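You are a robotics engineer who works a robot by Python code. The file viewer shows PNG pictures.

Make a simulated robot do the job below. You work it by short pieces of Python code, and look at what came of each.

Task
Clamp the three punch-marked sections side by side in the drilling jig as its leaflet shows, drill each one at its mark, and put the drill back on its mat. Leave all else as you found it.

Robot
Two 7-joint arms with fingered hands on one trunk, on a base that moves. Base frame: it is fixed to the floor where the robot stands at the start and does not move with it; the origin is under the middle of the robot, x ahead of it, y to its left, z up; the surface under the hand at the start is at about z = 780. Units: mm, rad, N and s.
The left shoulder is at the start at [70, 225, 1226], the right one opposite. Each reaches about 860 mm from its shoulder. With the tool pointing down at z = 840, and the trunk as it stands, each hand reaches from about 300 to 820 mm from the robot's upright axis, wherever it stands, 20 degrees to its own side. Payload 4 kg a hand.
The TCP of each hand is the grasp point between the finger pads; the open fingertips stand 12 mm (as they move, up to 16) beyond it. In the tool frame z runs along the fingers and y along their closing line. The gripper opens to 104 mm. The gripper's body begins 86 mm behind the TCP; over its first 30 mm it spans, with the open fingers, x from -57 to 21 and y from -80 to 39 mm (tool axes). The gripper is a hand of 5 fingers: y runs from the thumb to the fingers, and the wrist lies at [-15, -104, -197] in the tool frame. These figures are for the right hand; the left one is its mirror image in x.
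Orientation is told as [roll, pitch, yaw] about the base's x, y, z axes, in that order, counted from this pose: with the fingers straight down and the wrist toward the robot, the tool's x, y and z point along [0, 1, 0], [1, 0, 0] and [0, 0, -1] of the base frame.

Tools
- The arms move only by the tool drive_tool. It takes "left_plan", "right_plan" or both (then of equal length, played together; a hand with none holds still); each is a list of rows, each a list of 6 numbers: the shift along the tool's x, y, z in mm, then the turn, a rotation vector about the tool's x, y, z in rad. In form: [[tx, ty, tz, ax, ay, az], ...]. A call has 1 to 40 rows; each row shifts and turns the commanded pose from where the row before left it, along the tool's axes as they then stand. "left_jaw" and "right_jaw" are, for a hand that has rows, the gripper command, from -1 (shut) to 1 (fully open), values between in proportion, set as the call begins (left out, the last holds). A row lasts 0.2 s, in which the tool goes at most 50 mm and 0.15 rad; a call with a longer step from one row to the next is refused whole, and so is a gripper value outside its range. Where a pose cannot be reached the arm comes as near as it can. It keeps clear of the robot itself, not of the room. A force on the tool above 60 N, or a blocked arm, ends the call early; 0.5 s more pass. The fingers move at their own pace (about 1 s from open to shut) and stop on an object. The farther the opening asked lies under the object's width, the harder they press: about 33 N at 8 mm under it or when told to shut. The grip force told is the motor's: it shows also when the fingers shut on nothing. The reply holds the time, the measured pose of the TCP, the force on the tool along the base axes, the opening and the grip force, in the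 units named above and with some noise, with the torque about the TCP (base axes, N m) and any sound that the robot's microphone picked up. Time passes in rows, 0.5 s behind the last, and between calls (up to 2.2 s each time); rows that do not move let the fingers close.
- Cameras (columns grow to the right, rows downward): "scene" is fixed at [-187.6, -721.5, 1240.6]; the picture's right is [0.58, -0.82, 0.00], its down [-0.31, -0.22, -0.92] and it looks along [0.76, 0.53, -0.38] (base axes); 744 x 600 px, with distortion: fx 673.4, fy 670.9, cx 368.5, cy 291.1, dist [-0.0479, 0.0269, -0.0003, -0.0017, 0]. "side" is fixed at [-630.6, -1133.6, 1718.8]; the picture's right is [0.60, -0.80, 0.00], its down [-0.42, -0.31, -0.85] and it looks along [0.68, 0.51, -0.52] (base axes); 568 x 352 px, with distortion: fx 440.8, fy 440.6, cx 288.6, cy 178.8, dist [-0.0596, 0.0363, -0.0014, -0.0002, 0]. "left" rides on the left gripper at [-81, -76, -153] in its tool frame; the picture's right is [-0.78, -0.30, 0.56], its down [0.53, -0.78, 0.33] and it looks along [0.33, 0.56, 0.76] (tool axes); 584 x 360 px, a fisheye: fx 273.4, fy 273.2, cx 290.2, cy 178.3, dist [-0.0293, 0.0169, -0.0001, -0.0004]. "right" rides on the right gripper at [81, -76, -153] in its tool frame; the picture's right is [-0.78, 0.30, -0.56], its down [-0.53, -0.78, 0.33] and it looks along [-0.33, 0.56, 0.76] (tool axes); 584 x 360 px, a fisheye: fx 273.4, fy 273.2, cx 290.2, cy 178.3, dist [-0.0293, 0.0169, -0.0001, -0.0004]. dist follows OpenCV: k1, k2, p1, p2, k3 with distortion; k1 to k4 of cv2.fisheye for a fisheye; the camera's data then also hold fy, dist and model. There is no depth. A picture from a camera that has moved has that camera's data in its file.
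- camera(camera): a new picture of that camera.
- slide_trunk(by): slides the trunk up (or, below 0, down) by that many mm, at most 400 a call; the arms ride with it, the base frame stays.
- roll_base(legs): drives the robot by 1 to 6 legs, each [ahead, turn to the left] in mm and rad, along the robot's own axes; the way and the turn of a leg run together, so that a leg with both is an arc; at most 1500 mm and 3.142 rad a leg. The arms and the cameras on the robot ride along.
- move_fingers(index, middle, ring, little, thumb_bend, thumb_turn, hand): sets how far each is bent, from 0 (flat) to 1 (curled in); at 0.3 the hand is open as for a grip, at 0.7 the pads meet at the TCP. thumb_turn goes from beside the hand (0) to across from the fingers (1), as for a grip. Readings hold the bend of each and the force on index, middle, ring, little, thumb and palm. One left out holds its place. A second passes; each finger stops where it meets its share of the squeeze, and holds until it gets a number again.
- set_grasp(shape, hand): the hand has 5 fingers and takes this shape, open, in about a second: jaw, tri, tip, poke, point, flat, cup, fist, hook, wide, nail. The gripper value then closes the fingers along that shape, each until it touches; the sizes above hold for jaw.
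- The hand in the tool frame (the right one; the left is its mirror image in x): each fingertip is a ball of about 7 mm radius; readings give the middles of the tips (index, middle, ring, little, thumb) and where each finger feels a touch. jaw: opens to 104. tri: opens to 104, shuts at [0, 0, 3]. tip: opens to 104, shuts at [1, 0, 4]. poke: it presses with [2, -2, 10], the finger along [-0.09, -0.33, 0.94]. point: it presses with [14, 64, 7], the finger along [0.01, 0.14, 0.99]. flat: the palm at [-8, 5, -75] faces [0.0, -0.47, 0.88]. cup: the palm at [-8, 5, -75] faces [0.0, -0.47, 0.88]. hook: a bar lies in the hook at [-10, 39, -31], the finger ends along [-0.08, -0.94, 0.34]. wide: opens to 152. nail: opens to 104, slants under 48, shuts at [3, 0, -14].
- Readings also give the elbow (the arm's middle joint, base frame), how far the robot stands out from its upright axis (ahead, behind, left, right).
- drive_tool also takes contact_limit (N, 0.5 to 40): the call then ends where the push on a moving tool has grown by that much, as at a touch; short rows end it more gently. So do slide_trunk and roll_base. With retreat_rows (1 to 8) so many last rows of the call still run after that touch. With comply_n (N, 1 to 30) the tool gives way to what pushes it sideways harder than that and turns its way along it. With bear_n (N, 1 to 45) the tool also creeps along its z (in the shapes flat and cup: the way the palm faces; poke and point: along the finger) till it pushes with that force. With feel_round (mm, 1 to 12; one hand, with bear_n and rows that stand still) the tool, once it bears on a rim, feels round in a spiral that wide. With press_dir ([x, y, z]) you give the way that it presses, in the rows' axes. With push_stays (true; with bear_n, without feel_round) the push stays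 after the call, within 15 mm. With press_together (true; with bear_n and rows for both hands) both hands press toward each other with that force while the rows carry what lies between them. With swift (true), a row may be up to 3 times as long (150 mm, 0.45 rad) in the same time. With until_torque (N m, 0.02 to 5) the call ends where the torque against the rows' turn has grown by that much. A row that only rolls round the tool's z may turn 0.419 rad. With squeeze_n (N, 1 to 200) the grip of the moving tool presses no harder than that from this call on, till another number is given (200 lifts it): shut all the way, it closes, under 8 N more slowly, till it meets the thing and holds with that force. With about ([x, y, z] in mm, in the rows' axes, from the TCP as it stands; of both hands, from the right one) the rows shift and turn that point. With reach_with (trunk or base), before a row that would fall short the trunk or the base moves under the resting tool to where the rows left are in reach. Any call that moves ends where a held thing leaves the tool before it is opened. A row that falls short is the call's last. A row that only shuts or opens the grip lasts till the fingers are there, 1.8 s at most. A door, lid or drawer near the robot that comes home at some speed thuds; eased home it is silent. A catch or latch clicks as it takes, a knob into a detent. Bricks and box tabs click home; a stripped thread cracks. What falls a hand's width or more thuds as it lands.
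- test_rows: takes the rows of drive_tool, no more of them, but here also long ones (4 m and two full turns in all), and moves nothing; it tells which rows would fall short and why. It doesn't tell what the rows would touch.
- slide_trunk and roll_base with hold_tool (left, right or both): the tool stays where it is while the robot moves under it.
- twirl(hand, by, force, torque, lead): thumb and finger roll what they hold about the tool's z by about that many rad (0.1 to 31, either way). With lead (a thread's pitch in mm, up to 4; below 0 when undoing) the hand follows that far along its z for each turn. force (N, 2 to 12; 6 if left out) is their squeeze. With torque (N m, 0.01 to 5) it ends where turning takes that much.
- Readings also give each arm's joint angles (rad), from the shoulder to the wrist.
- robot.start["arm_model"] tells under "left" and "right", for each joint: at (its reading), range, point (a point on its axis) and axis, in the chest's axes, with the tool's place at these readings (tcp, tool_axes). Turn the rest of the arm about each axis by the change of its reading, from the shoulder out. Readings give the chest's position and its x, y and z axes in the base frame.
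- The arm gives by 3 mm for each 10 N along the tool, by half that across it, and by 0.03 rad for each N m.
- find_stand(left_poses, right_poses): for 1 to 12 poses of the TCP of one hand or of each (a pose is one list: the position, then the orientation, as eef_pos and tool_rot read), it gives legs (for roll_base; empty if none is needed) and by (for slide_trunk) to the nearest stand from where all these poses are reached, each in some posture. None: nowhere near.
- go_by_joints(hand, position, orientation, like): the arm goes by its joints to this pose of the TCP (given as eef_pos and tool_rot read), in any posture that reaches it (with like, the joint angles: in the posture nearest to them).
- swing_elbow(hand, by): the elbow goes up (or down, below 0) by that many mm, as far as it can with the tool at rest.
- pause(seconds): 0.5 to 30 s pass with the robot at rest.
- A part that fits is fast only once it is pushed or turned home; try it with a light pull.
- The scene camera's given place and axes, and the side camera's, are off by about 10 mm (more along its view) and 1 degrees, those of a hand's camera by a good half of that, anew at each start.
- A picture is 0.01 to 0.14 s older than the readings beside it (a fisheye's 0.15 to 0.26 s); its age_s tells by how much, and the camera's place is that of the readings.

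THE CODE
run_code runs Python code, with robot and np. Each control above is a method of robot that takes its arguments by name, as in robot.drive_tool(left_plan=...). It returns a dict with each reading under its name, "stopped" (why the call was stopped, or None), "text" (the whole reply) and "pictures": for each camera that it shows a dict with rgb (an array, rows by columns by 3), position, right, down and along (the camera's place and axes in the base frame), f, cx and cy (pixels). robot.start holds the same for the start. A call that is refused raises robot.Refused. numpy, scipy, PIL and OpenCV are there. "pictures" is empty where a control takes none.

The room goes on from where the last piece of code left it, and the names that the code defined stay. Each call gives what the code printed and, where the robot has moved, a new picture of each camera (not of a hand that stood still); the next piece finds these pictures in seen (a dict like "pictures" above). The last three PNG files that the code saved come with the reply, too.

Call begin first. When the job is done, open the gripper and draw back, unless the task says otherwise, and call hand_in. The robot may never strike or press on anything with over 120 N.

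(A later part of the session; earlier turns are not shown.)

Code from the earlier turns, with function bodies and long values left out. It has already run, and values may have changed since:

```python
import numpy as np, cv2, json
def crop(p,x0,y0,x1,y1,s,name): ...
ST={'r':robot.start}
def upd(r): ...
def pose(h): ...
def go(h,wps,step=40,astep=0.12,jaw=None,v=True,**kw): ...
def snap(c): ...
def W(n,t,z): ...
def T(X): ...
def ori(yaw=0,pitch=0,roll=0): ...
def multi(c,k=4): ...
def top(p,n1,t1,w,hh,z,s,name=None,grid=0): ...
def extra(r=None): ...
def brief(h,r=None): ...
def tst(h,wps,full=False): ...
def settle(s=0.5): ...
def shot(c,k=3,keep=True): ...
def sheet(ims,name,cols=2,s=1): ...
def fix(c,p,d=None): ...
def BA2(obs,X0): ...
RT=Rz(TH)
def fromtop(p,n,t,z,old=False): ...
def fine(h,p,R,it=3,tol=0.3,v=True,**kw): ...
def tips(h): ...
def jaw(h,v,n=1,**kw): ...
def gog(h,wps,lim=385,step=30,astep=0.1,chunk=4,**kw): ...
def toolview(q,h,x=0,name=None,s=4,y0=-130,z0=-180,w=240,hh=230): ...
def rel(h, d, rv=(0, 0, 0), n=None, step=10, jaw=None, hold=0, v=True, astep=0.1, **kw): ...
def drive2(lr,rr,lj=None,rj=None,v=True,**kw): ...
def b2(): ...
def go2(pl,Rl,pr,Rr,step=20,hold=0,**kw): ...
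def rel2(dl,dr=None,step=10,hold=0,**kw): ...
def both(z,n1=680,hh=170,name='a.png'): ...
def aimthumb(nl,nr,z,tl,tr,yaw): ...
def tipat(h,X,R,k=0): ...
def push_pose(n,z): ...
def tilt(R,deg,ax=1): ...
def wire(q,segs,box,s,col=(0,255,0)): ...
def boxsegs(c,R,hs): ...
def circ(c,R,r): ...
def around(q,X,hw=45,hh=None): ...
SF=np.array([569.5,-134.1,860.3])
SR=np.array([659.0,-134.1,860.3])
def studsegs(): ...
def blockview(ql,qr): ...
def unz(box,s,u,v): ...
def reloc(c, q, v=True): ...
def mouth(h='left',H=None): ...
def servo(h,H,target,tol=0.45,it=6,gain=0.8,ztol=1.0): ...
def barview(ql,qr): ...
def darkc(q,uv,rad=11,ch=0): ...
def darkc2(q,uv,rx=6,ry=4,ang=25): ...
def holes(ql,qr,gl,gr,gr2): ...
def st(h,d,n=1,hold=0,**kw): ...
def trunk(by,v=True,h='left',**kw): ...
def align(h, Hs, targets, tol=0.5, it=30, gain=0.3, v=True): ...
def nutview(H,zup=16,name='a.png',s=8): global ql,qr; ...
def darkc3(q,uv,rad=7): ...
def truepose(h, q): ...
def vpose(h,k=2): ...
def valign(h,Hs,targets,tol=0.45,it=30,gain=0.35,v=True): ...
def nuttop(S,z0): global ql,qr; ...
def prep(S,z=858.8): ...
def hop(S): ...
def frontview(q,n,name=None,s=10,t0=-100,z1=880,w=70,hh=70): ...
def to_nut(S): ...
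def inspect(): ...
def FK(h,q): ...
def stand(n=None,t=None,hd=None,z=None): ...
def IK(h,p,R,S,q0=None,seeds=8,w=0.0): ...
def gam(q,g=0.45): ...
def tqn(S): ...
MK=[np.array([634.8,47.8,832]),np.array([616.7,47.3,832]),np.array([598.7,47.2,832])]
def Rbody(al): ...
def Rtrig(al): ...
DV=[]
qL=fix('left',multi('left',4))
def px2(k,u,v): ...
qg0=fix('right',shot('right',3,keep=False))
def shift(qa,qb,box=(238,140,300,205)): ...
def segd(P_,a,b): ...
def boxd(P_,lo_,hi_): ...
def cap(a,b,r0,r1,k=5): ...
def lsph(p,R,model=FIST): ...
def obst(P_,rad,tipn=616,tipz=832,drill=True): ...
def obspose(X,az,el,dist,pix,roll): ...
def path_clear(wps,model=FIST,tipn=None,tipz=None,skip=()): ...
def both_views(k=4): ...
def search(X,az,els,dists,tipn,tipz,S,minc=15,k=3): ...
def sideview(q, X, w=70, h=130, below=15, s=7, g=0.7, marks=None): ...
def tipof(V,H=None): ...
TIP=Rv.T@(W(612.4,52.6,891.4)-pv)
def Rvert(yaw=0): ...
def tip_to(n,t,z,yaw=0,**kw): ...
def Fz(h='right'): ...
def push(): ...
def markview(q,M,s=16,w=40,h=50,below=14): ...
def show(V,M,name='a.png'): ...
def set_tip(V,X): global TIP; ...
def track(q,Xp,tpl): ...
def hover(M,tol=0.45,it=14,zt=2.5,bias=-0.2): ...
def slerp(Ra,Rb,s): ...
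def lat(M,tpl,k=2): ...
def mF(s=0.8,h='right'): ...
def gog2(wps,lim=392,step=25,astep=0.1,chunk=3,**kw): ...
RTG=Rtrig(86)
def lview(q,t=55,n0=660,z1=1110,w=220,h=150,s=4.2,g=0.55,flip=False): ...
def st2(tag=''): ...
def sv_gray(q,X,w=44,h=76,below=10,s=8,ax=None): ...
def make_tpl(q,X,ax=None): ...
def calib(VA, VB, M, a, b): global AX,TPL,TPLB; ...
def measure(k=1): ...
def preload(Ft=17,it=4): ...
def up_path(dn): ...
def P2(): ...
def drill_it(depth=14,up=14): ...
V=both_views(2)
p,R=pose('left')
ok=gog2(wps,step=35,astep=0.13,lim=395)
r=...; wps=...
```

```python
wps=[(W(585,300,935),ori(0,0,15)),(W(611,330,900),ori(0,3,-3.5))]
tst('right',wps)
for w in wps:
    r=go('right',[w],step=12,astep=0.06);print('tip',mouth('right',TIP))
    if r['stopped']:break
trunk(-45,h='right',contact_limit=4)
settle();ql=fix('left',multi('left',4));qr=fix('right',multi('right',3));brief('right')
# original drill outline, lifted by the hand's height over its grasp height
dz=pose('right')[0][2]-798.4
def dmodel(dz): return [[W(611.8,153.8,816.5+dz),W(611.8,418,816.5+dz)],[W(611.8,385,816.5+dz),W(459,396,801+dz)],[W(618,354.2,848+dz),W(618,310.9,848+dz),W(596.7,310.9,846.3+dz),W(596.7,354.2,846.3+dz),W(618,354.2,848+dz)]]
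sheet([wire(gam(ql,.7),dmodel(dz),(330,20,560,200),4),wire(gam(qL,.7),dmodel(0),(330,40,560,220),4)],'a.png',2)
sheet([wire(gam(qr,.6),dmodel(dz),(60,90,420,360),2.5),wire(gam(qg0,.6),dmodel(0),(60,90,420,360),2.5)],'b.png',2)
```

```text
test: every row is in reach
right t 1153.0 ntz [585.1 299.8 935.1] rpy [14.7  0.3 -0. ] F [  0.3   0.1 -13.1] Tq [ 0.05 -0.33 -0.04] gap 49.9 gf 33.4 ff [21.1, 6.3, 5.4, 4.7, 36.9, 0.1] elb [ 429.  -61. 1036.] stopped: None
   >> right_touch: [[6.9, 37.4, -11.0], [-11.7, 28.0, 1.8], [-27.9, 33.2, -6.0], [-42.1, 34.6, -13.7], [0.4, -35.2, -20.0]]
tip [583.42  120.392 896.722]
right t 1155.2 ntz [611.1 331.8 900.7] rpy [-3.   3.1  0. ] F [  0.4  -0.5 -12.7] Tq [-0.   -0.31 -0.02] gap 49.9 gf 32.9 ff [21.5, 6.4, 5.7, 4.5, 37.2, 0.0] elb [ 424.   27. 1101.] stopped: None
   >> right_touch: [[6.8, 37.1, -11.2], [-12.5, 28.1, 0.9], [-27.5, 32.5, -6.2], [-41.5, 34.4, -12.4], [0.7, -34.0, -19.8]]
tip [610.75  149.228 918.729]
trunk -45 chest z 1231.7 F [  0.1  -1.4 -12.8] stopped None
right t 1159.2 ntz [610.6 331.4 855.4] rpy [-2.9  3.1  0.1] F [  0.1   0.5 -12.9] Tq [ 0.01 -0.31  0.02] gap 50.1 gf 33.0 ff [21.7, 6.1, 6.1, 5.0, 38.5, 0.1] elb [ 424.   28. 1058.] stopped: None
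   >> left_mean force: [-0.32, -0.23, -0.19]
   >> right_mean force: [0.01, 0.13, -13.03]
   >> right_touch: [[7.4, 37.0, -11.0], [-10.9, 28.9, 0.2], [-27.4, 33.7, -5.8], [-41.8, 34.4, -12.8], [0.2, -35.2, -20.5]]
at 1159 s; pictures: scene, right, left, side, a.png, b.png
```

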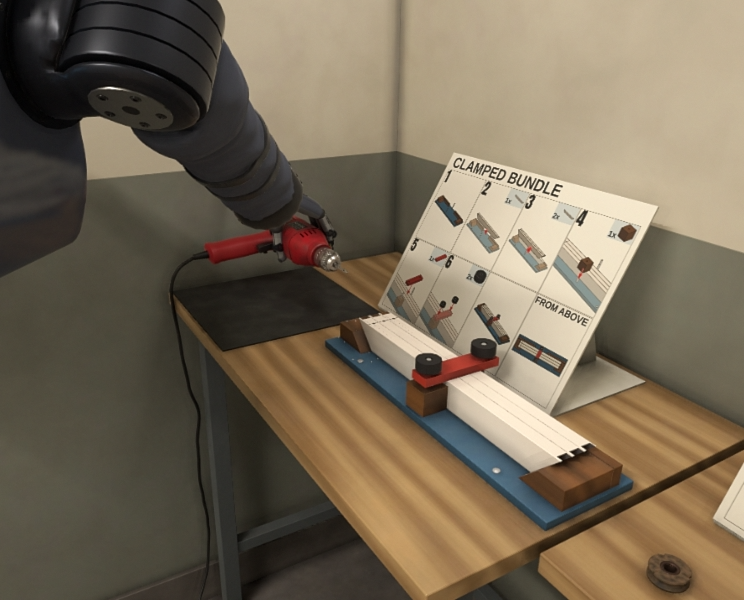

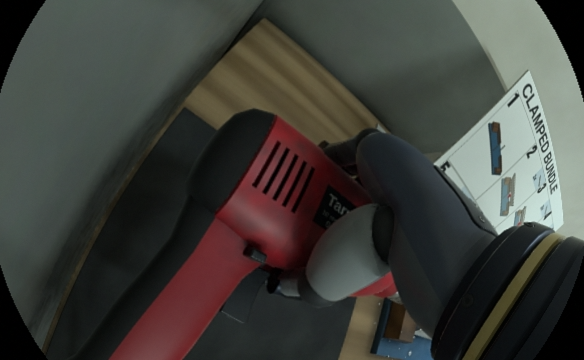

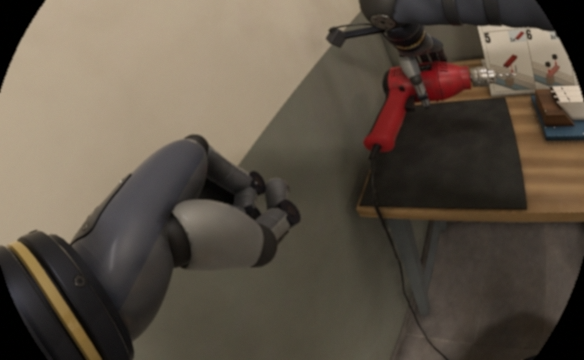

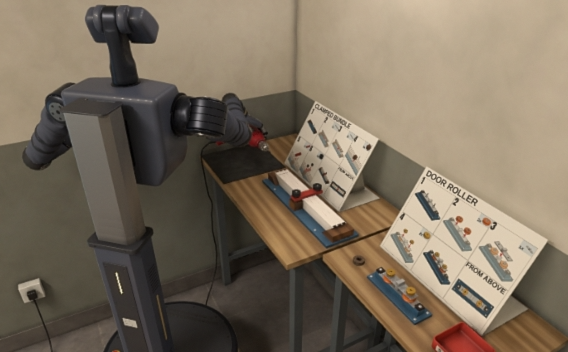

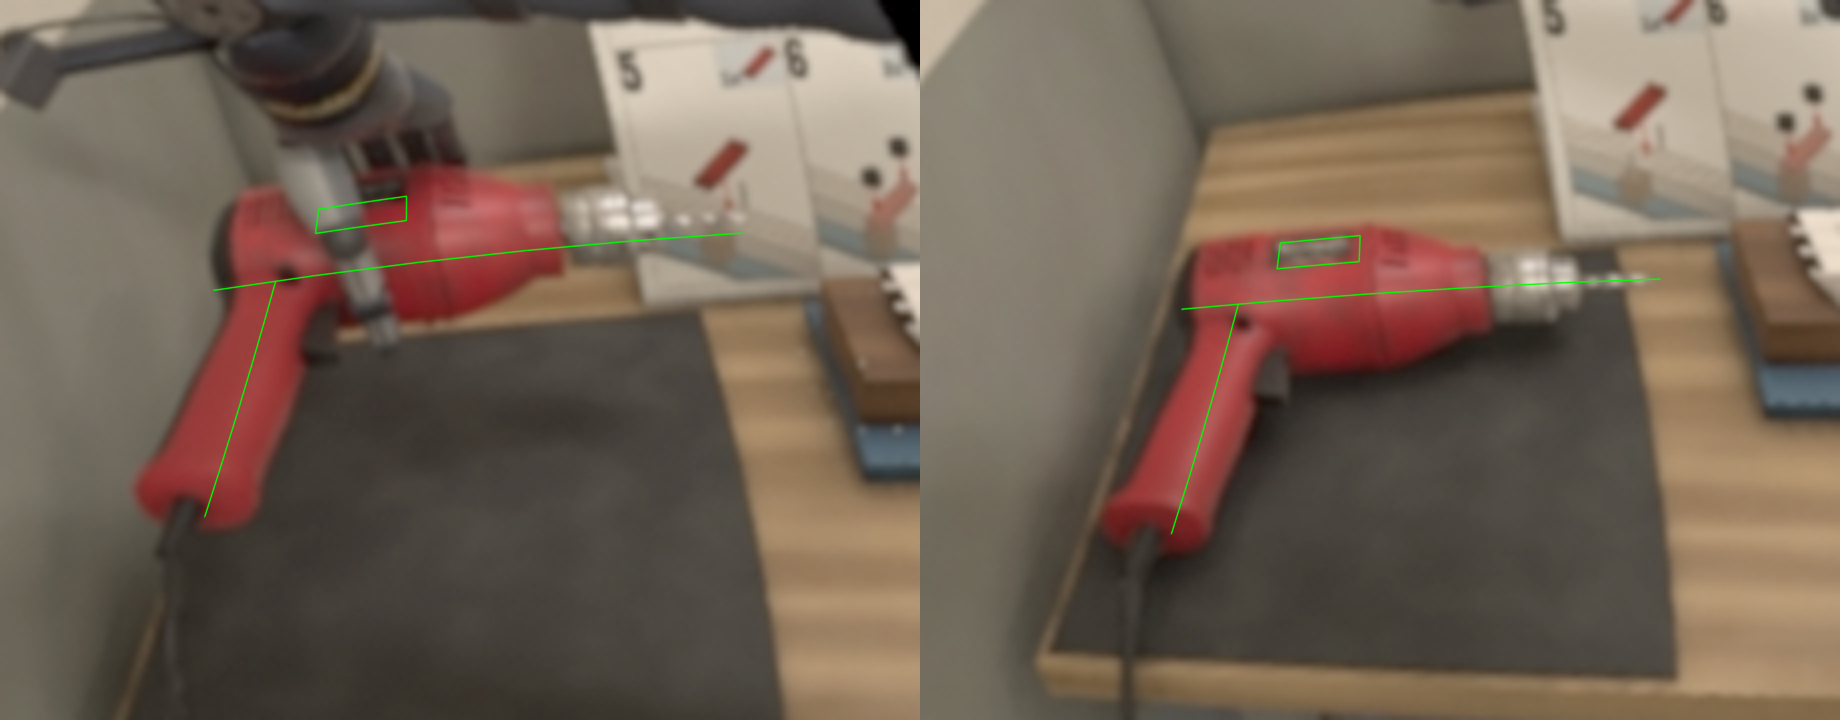

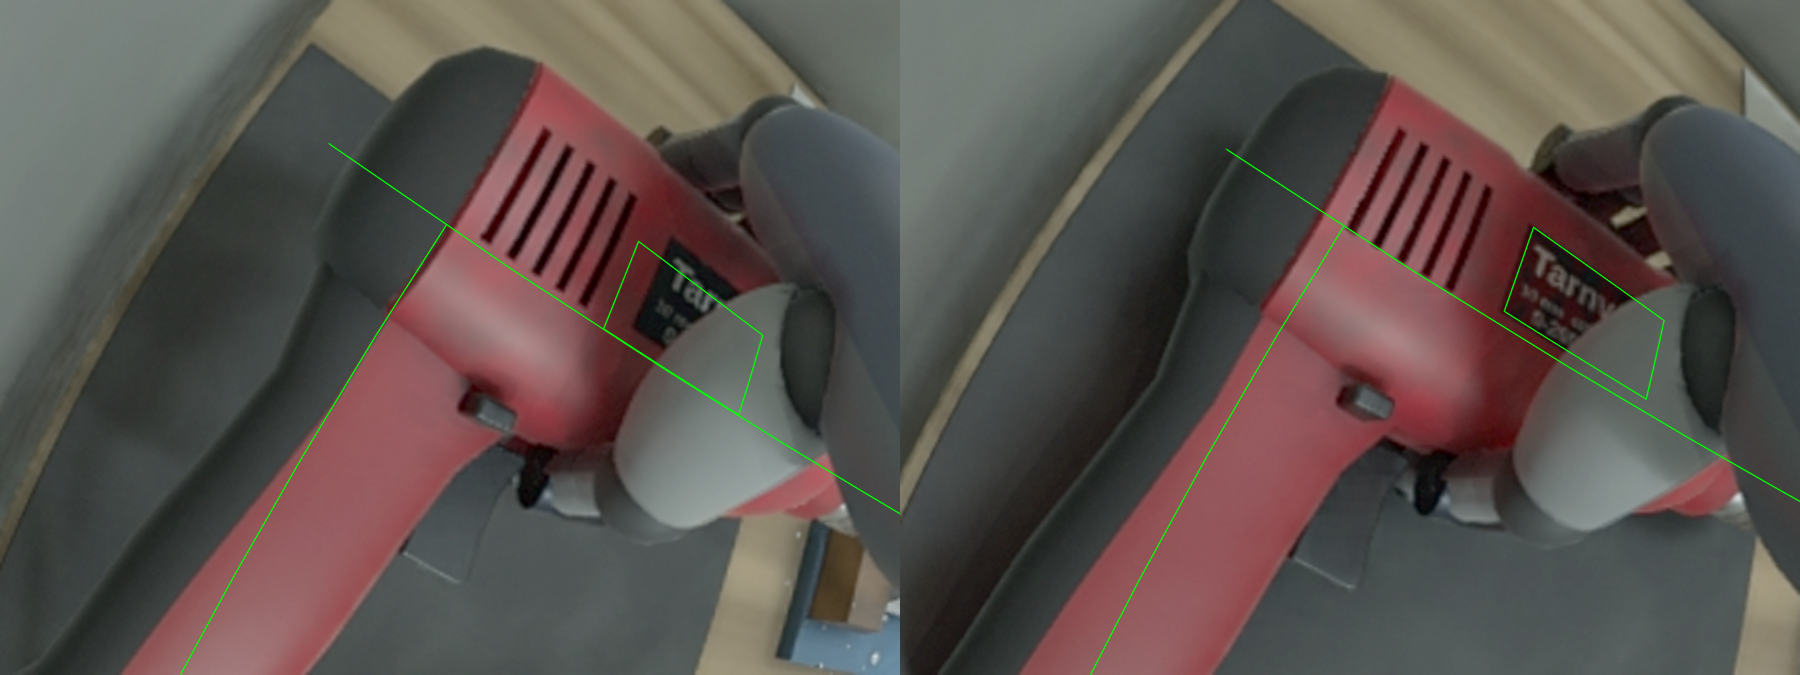

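```python
trunk(-35,h='right',contact_limit=4);print(mF(),pose('right')[0][2])
for k in range(3):
    trunk(-max(3,min(14,pose('right')[0][2]-793)),h='right',contact_limit=5);F=mF();brief('right')
    if F[2]>-6: break
print(tips('right'))
ql=fix('left',multi('left',4));crop(gam(ql,.7),340,20,560,200,5,'a.png')
```

```text
trunk -35 chest z 1200.0 F [ -1.4   0.4 -12.7] stopped None
[  0.147   0.232 -12.96 ] 820.4
trunk -14 chest z 1183.7 F [ -1.3  -0.3 -12.8] stopped None
right t 1165.3 ntz [610.8 330.3 806. ] rpy [-3.   3.1  0.1] F [ -0.7  -0.1 -11.5] Tq [ 0.1  -0.13  0.02] gap 50.1 gf 33.3 ff [21.5, 6.2, 6.8, 5.1, 38.4, 0.0] elb [ 424.   26. 1010.] stopped: None
   >> left_mean force: [0.06, 0.16, -0.34]
   >> right_mean force: [-0.25, 0.52, -12.43]
   >> right_touch: [[6.9, 37.6, -11.5], [-11.0, 28.6, 0.4], [-27.9, 34.5, -6.0], [-42.9, 33.4, -13.3], [0.1, -34.9, -20.5]]
trunk -13.0 chest z 1172.5 F [ -0.6   0.4 -10.6] stopped the force on the tool changed by as much as was asked; the commanded p
right t 1168.0 ntz [609.9 330.7 795.8] rpy [-2.9  3.4  0.1] F [ -1.2  -1.1 -10.8] Tq [ 0.14 -0.    0.02] gap 49.4 gf 32.8 ff [23.3, 5.0, 7.1, 3.4, 37.0, 0.0] elb [427.  27. 995.] stopped: None
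   >> left_mean force: [0.25, 0.39, 0.21]
   >> right_mean force: [-1.26, 0.58, -10.09]
   >> right_touch: [[7.7, 37.0, -11.1], [-12.3, 27.9, 1.0], [-27.8, 34.1, -5.9], [-42.7, 33.8, -15.1], [-0.5, -34.9, -19.9]]
trunk -3 chest z 1172.6 F [-1.   0.5 -6.2] stopped None
right t 1169.6 ntz [610.1 330.8 795.4] rpy [-2.8  3.   0. ] F [-0.6  0.7 -5.4] Tq [ 0.18 -0.14  0.02] gap 49.4 gf 33.2 ff [27.7, 5.4, 7.3, 4.6, 37.3, 0.0] elb [425.  27. 998.] stopped: None
   >> left_mean force: [-0.27, 0.05, 0.13]
   >> right_mean force: [-0.83, 0.18, -5.59]
   >> right_touch: [[7.6, 37.1, -11.1], [-11.7, 28.3, 2.2], [-28.1, 34.4, -6.1], [-43.0, 33.2, -15.6], [0.3, -34.3, -20.2]]
[[643.798 336.647 790.358]
 [641.724 318.239 790.75 ]
 [644.239 304.119 794.707]
 [648.898 288.402 809.056]
 [577.462 330.978 795.185]]
at 1170 s; pictures: scene, right, left, side, a.png
```

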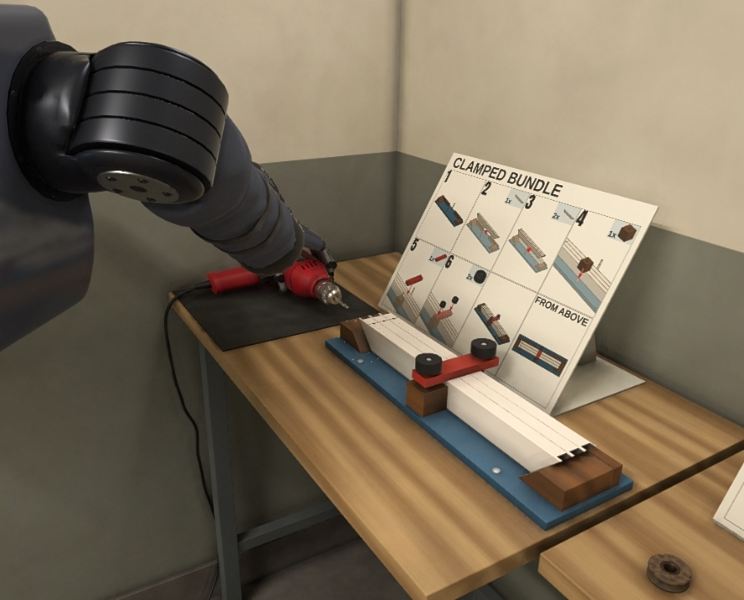

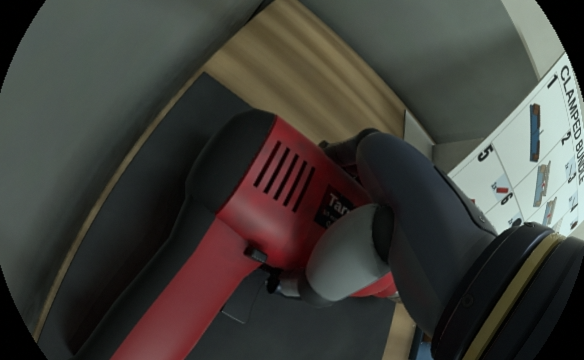

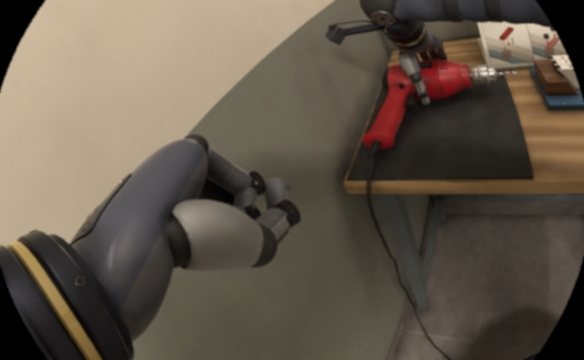

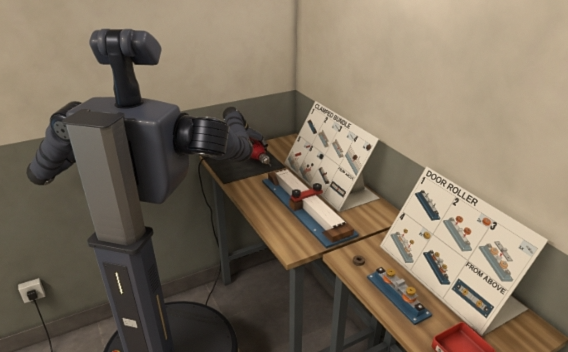

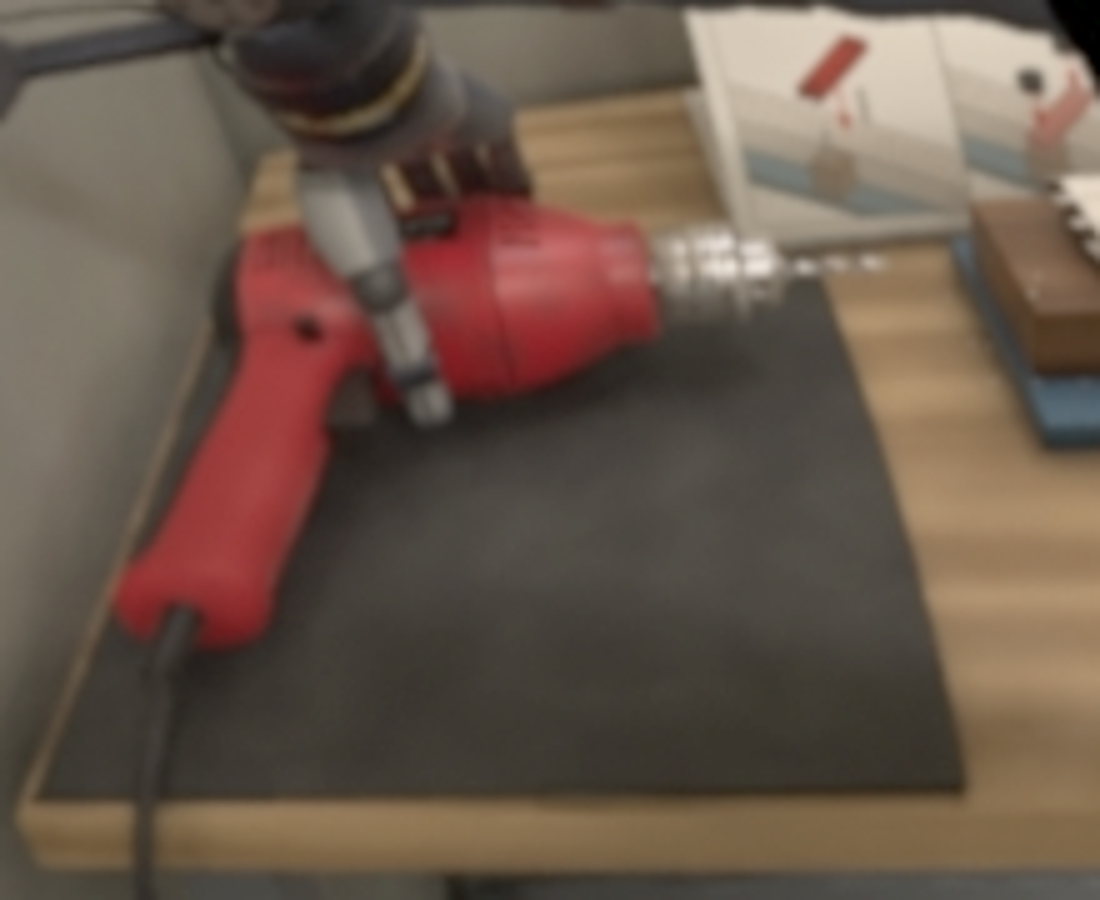

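```python
q0_=fix('right',snap('right'))
for s in (20,13,9,6,3):
    jaw('right',-1,5,squeeze_n=s);r=ST['r'];q=snap('right')
    print(s,'F',T(r['right_mean force']).round(1),'gf',r['right_gripper_force'],r['right_finger forces'],'z',r['right_eef_pos'][2],'gap',r['right_finger_gap'],shift(q0_,q,(262,140,320,210)),r['stopped'],[l for l in r['text'].split('\n') if 'heard' in l])
jaw('right',0.5,3);brief('right')
rel('right',[0,-3,4],n=2)
jaw('right',0.9,3,squeeze_n=200);brief('right')
```

```text
20 F [-0.8  0.2 -4.5] gf 19.9 [21.2, 2.7, 5.3, 3.0, 22.8, 0.0] z 795.5 gap 51.8 [-0.03  1.04  0.99] None []
13 F [-1.4  0.1 -3.8] gf 13.6 [17.4, 1.3, 4.1, 3.4, 17.2, 0.0] z 795.7 gap 53.0 [-1.01  2.77  0.99] None []
9 F [-1.9 -0.  -4.1] gf 8.7 [14.6, 1.0, 3.0, 2.6, 12.2, 0.0] z 795.5 gap 54.9 [0.11 3.15 0.99] None []
6 F [-2.3 -0.4 -3.9] gf 6.3 [14.0, 0.6, 1.9, 1.9, 9.4, 0.0] z 795.9 gap 56.5 [1.09 4.92 0.96] None []
3 F [-2.5 -0.5 -4.2] gf 2.8 [10.8, 0.3, 2.0, 1.4, 6.3, 0.0] z 796.1 gap 57.4 [ 5.14 10.09  0.9 ] None []
right t 1179.2 ntz [609.7 329.9 796.4] rpy [-2.8  2.9  0. ] F [-0.4  0.2  0.3] Tq [ 0.   -0.03 -0.04] gap 77.4 gf 0.0 ff [0.3, 0.1, 0.0, 0.1, 0.0, 0.0] elb [423.  27. 998.] stopped: None
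   >> left_mean force: [0.28, 0.36, 0.03]
   >> right_mean force: [0.27, 0.11, -1.94]
   >> right_touch: [[9.9, 50.4, 10.7], -, -, -, -]
right t 1180.1 ntz [611.9 326.9 797.7] rpy [-2.9  2.8  0.1] F [-0.7 -0.4  0.3] Tq [-0.   -0.04  0.  ] gap 75.7 gf 0.0 ff [0.0, 0.5, 0.1, 0.1, 0.1, 0.1] elb [424.  29. 992.] stopped: None
   >> right_touch: [-, [-6.7, 46.8, 11.7], -, -, -]
right t 1181.4 ntz [611.9 327.  797.8] rpy [-2.8  2.8 -0. ] F [0.5 0.1 0. ] Tq [ 0.   -0.01 -0.02] gap 96.5 gf 0.2 ff [0.0, 0.3, 0.0, 0.0, 0.1, 0.0] elb [424.  29. 992.] stopped: None
   >> left_mean force: [0.07, -0.1, 0.02]
   >> right_mean force: [-0.13, 0.09, 0.53]
   >> right_touch: [-, [-6.8, 58.8, 11.8], -, -, -]
at 1181 s; pictures: scene, right, side
```

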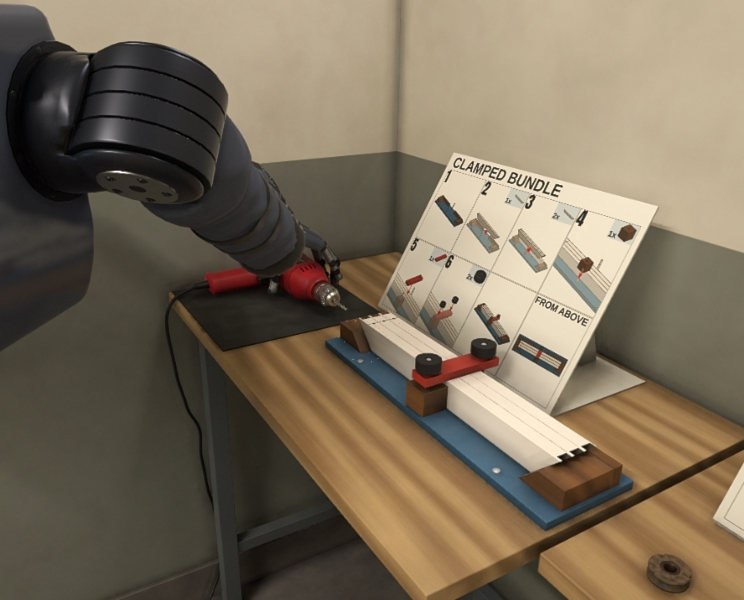

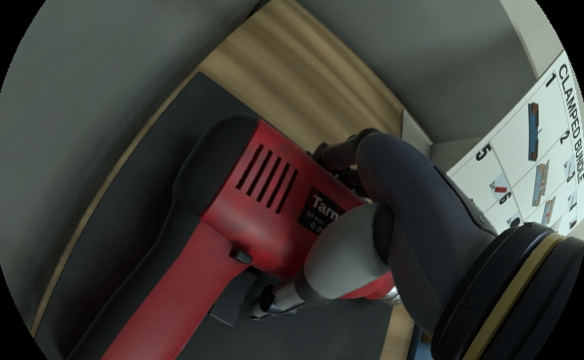

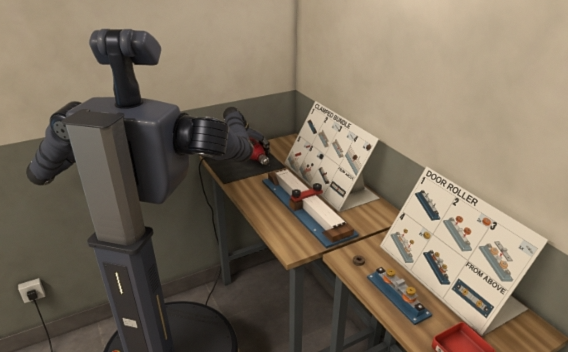

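```python
trunk(70,h='right',contact_limit=4);brief('right')
go('right',[(W(605,300,925),ori(0,0,0)),(W(590,180,945),ori(10,0,0))],step=20)
qd=fix('right',shot('right',4,keep=False))
qd2=fix('right',multi('right',2))
print('chuck still:',np.abs(qd['rgb'].astype(float)-qd2['rgb']).mean())
a=top(gam(qd,.7),700,460,330,310,816,2.6,None,20);b=top(gam(DV[1],.7),700,460,330,310,816,2.6,None,20)
sheet([a,b],'a.png',2)
go('right',[(W(590,60,960),ori(15,0,0)),(W(585,-10,925),ori(15,0,0))],step=20)
qh=reloc('right',fix('right',shot('right',6,keep=False)))
top(qh,655,90,80,80,832,11,'b.png',10)
```

```text
trunk 70 chest z 1242.1 F [ 0.7 -0.7 -0.5] stopped None
right t 1186.4 ntz [609.9 327.4 867.6] rpy [-2.8  2.9  0. ] F [ 0.7 -0.7 -0.5] Tq [-0.   -0.02  0.05] gap 96.5 gf 0.2 ff [0.1, 0.1, 0.1, 0.0, 0.0, 0.0] elb [ 425.   21. 1066.] stopped: None
right t 1189.1 ntz [591.5 179.  946. ] rpy [ 0.  -0.1 10. ] F [-0.3 -0.3  0.6] Tq [ 0.   -0.01  0.01] gap 96.5 gf 0.1 ff [0.0, 0.0, 0.1, 0.0, 0.0, 0.0] elb [ 470. -133. 1008.] stopped: None
chuck still: 4.225795915778792
right t 1192.2 ntz [585.9  -9.  922.5] rpy [ 0.3  0.2 15.2] F [-0.6 -0.4 -0.5] Tq [-0.04 -0.01 -0.01] gap 96.5 gf 0.2 ff [0.1, 0.0, 0.0, 0.0, 0.0, 0.1] elb [ 446. -346. 1029.] stopped: None
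right leaflet 47 screws 1 before [ 0.55 -0.64] rms 0.09 [ 0.17 -0.36 -0.23] [1.4 1.3 0.7]
at 1193 s; pictures: scene, right, left, side, a.png, b.png
```

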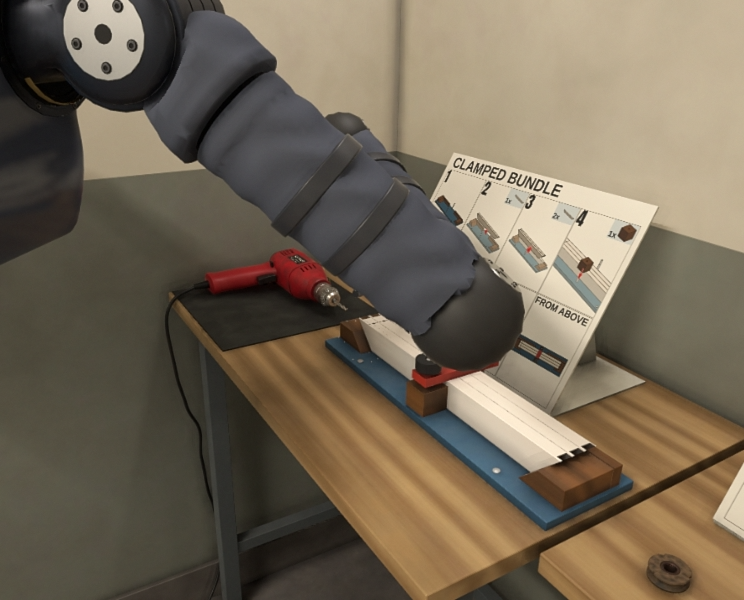

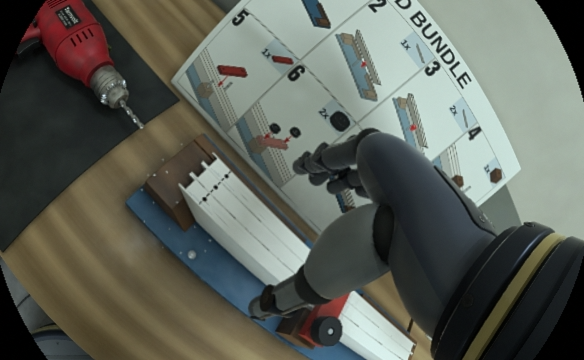

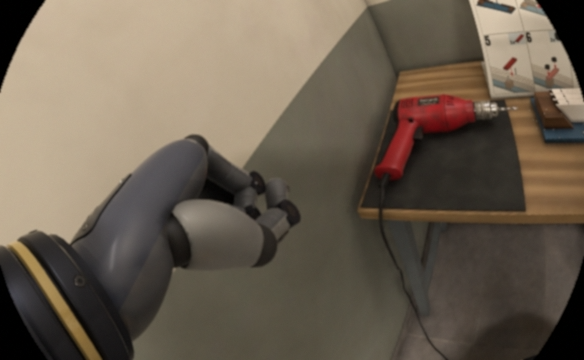

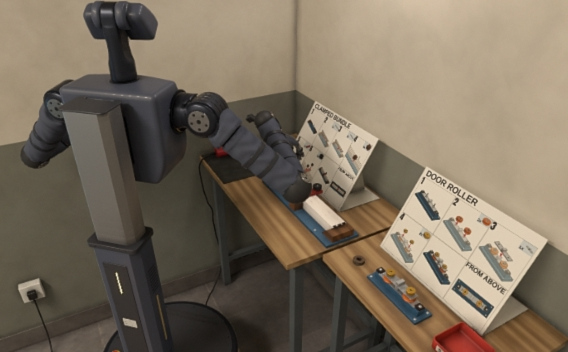

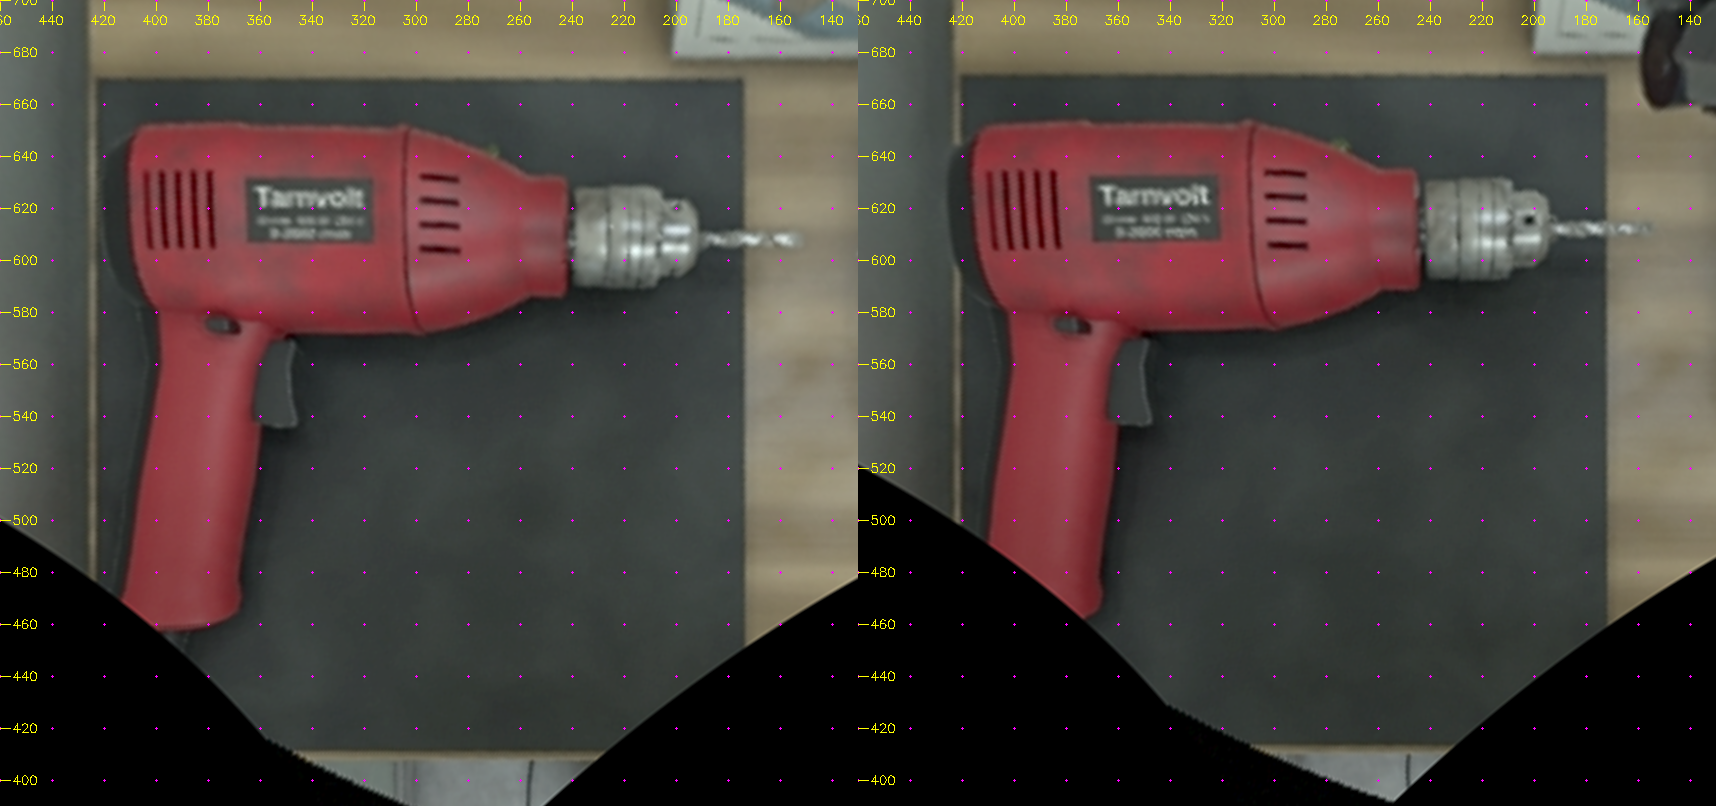

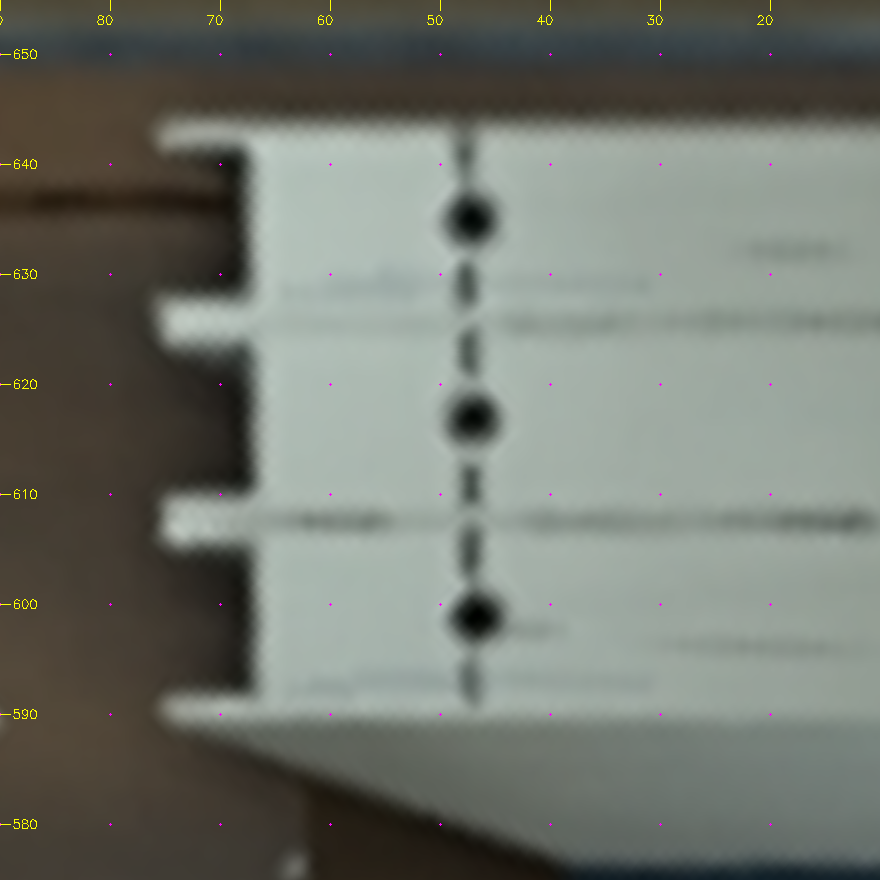

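```python
go('right',[(W(560,-40,965),ori(20,0,0))],step=20,v=False)
r=upd(robot.roll_base(legs=[[0,np.radians(-30)]],contact_limit=8));b2();print(r['stopped'])
go('right',[(W(575,-240,935),ori(-5,0,0))],step=20)
qf=reloc('right',fix('right',shot('right',5,keep=False)))
sg=[circ(W(S[0],S[1],861.3),RT,16.5) for S in(SF,SR)]
a=wire(gam(qf,.65),sg,around(qf,W(614,-134,850),75),5)
b=top(qf,655,90,80,80,832,9,None,10)
sheet([a,b],'a.png',2)
go('right',[(W(480,-300,1040),ori(-10,-20,0))],step=25)
r=upd(robot.roll_base(legs=[[0,np.radians(-15)]],contact_limit=8));print(r['stopped'])
trunk(50,v=False)
upd(robot.set_grasp(shape='jaw',hand='left'));drive2([[0]*6]*2,[[0]*6]*2,left_jaw=1,right_jaw=1) if False else None
upd(robot.drive_tool(left_plan=[[0]*6]*2,right_plan=[[0]*6]*2,left_jaw=1,right_jaw=1));b2();extra()
```

```text
left ntz [ 419.2  219.1 1001.5] rpy [-10.8 -20.9   8.2] F [0.4 0.2 0.6] gap 0.2 ff [0.1, 0.1, 0.0, 0.1, 0.1, 0.0] elb [   3.  379. 1009.]
right ntz [ 513.1 -310.1  966.5] rpy [-0.2  0.3 -9.9] F [-0.7 -0.4  0.1] gap 96.5 ff [0.0, 0.0, 0.0, 0.0, 0.0, 0.0] elb [ 239. -547. 1067.]
None
right t 1200.0 ntz [ 574.1 -239.3  936. ] rpy [ 0.1 -0.2 -5. ] F [-0.3 -0.3 -0.7] Tq [-0.03 -0.   -0.02] gap 96.5 gf 0.0 ff [0.0, 0.1, 0.1, 0.0, 0.0, 0.1] elb [ 301. -485. 1025.] stopped: None
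right leaflet 26 screws 0 before [-0.94  0.77] rms 0.08 [-0.25  0.56 -0.14] [-1.3 -2.2 -1. ]
right t 1201.8 ntz [ 527.9 -270.4  987.1] rpy [ -0.6 -10.   -7.6] F [ 0.   0.9 -0.3] Tq [ 0.02  0.02 -0.02] gap 96.5 gf 0.0 ff [0.0, 0.0, 0.0, 0.0, 0.0, 0.1] elb [ 268. -530. 1046.] stopped: None
   >> right hand out of reach, approached as far as the arm can: row 4 (row 4: joint 4 at its end (1 is at the shoulder); short by 12.0 mm and 0.035 rad)
None
left ntz [ 485.9  109.5 1051.6] rpy [-10.8 -20.9  -6.8] F [ 0. -0. -0.] gap 95.0 ff [0.1, 0.1, 0.0, 0.0, 0.0, 0.0] elb [ 123.  373. 1055.]
right ntz [ 464.3 -391.6 1036.8] rpy [ -0.4  -9.9 -22.5] F [-0.1  0.2 -0. ] gap 102.8 ff [0.0, 0.0, 0.0, 0.0, 0.0, 0.0] elb [ 147. -572. 1098.]
   >> left_mean force: [0.02, -0.04, -0.04]
   >> right_mean force: [-0.02, 0.21, -0.04]
at 1209 s; pictures: scene, right, left, side, a.png
```

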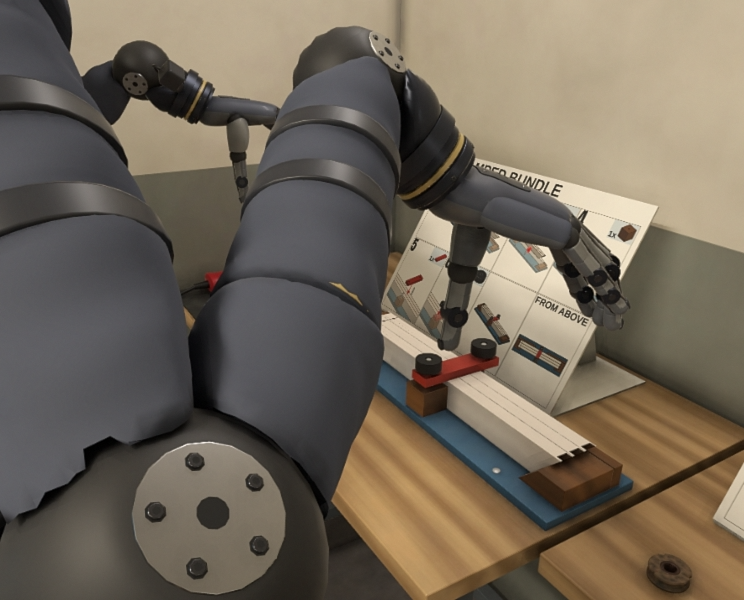

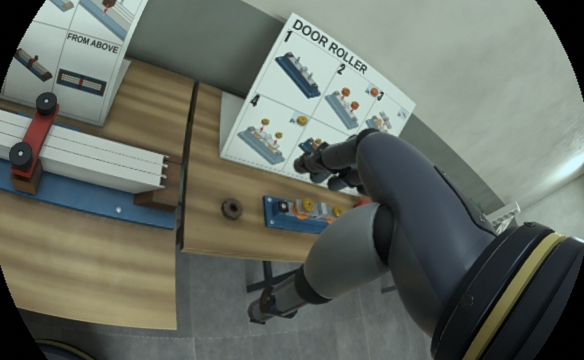

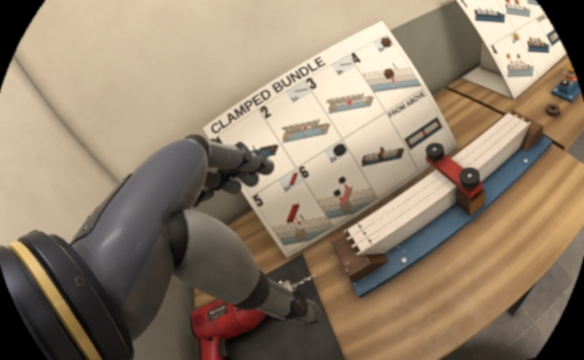

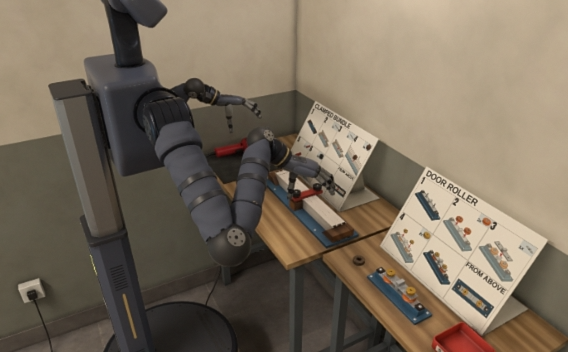

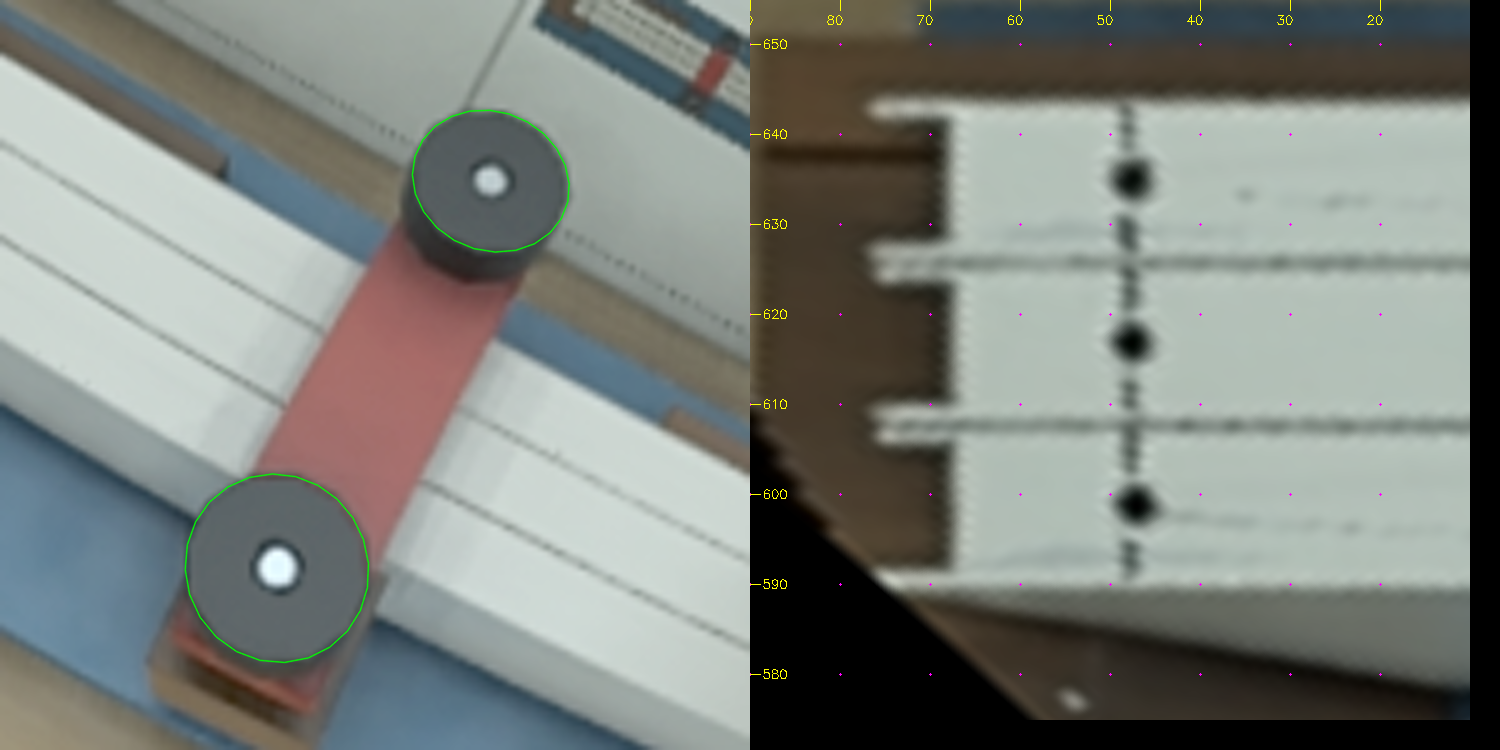

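Request:
hand_in()

```text
Handed in.
```

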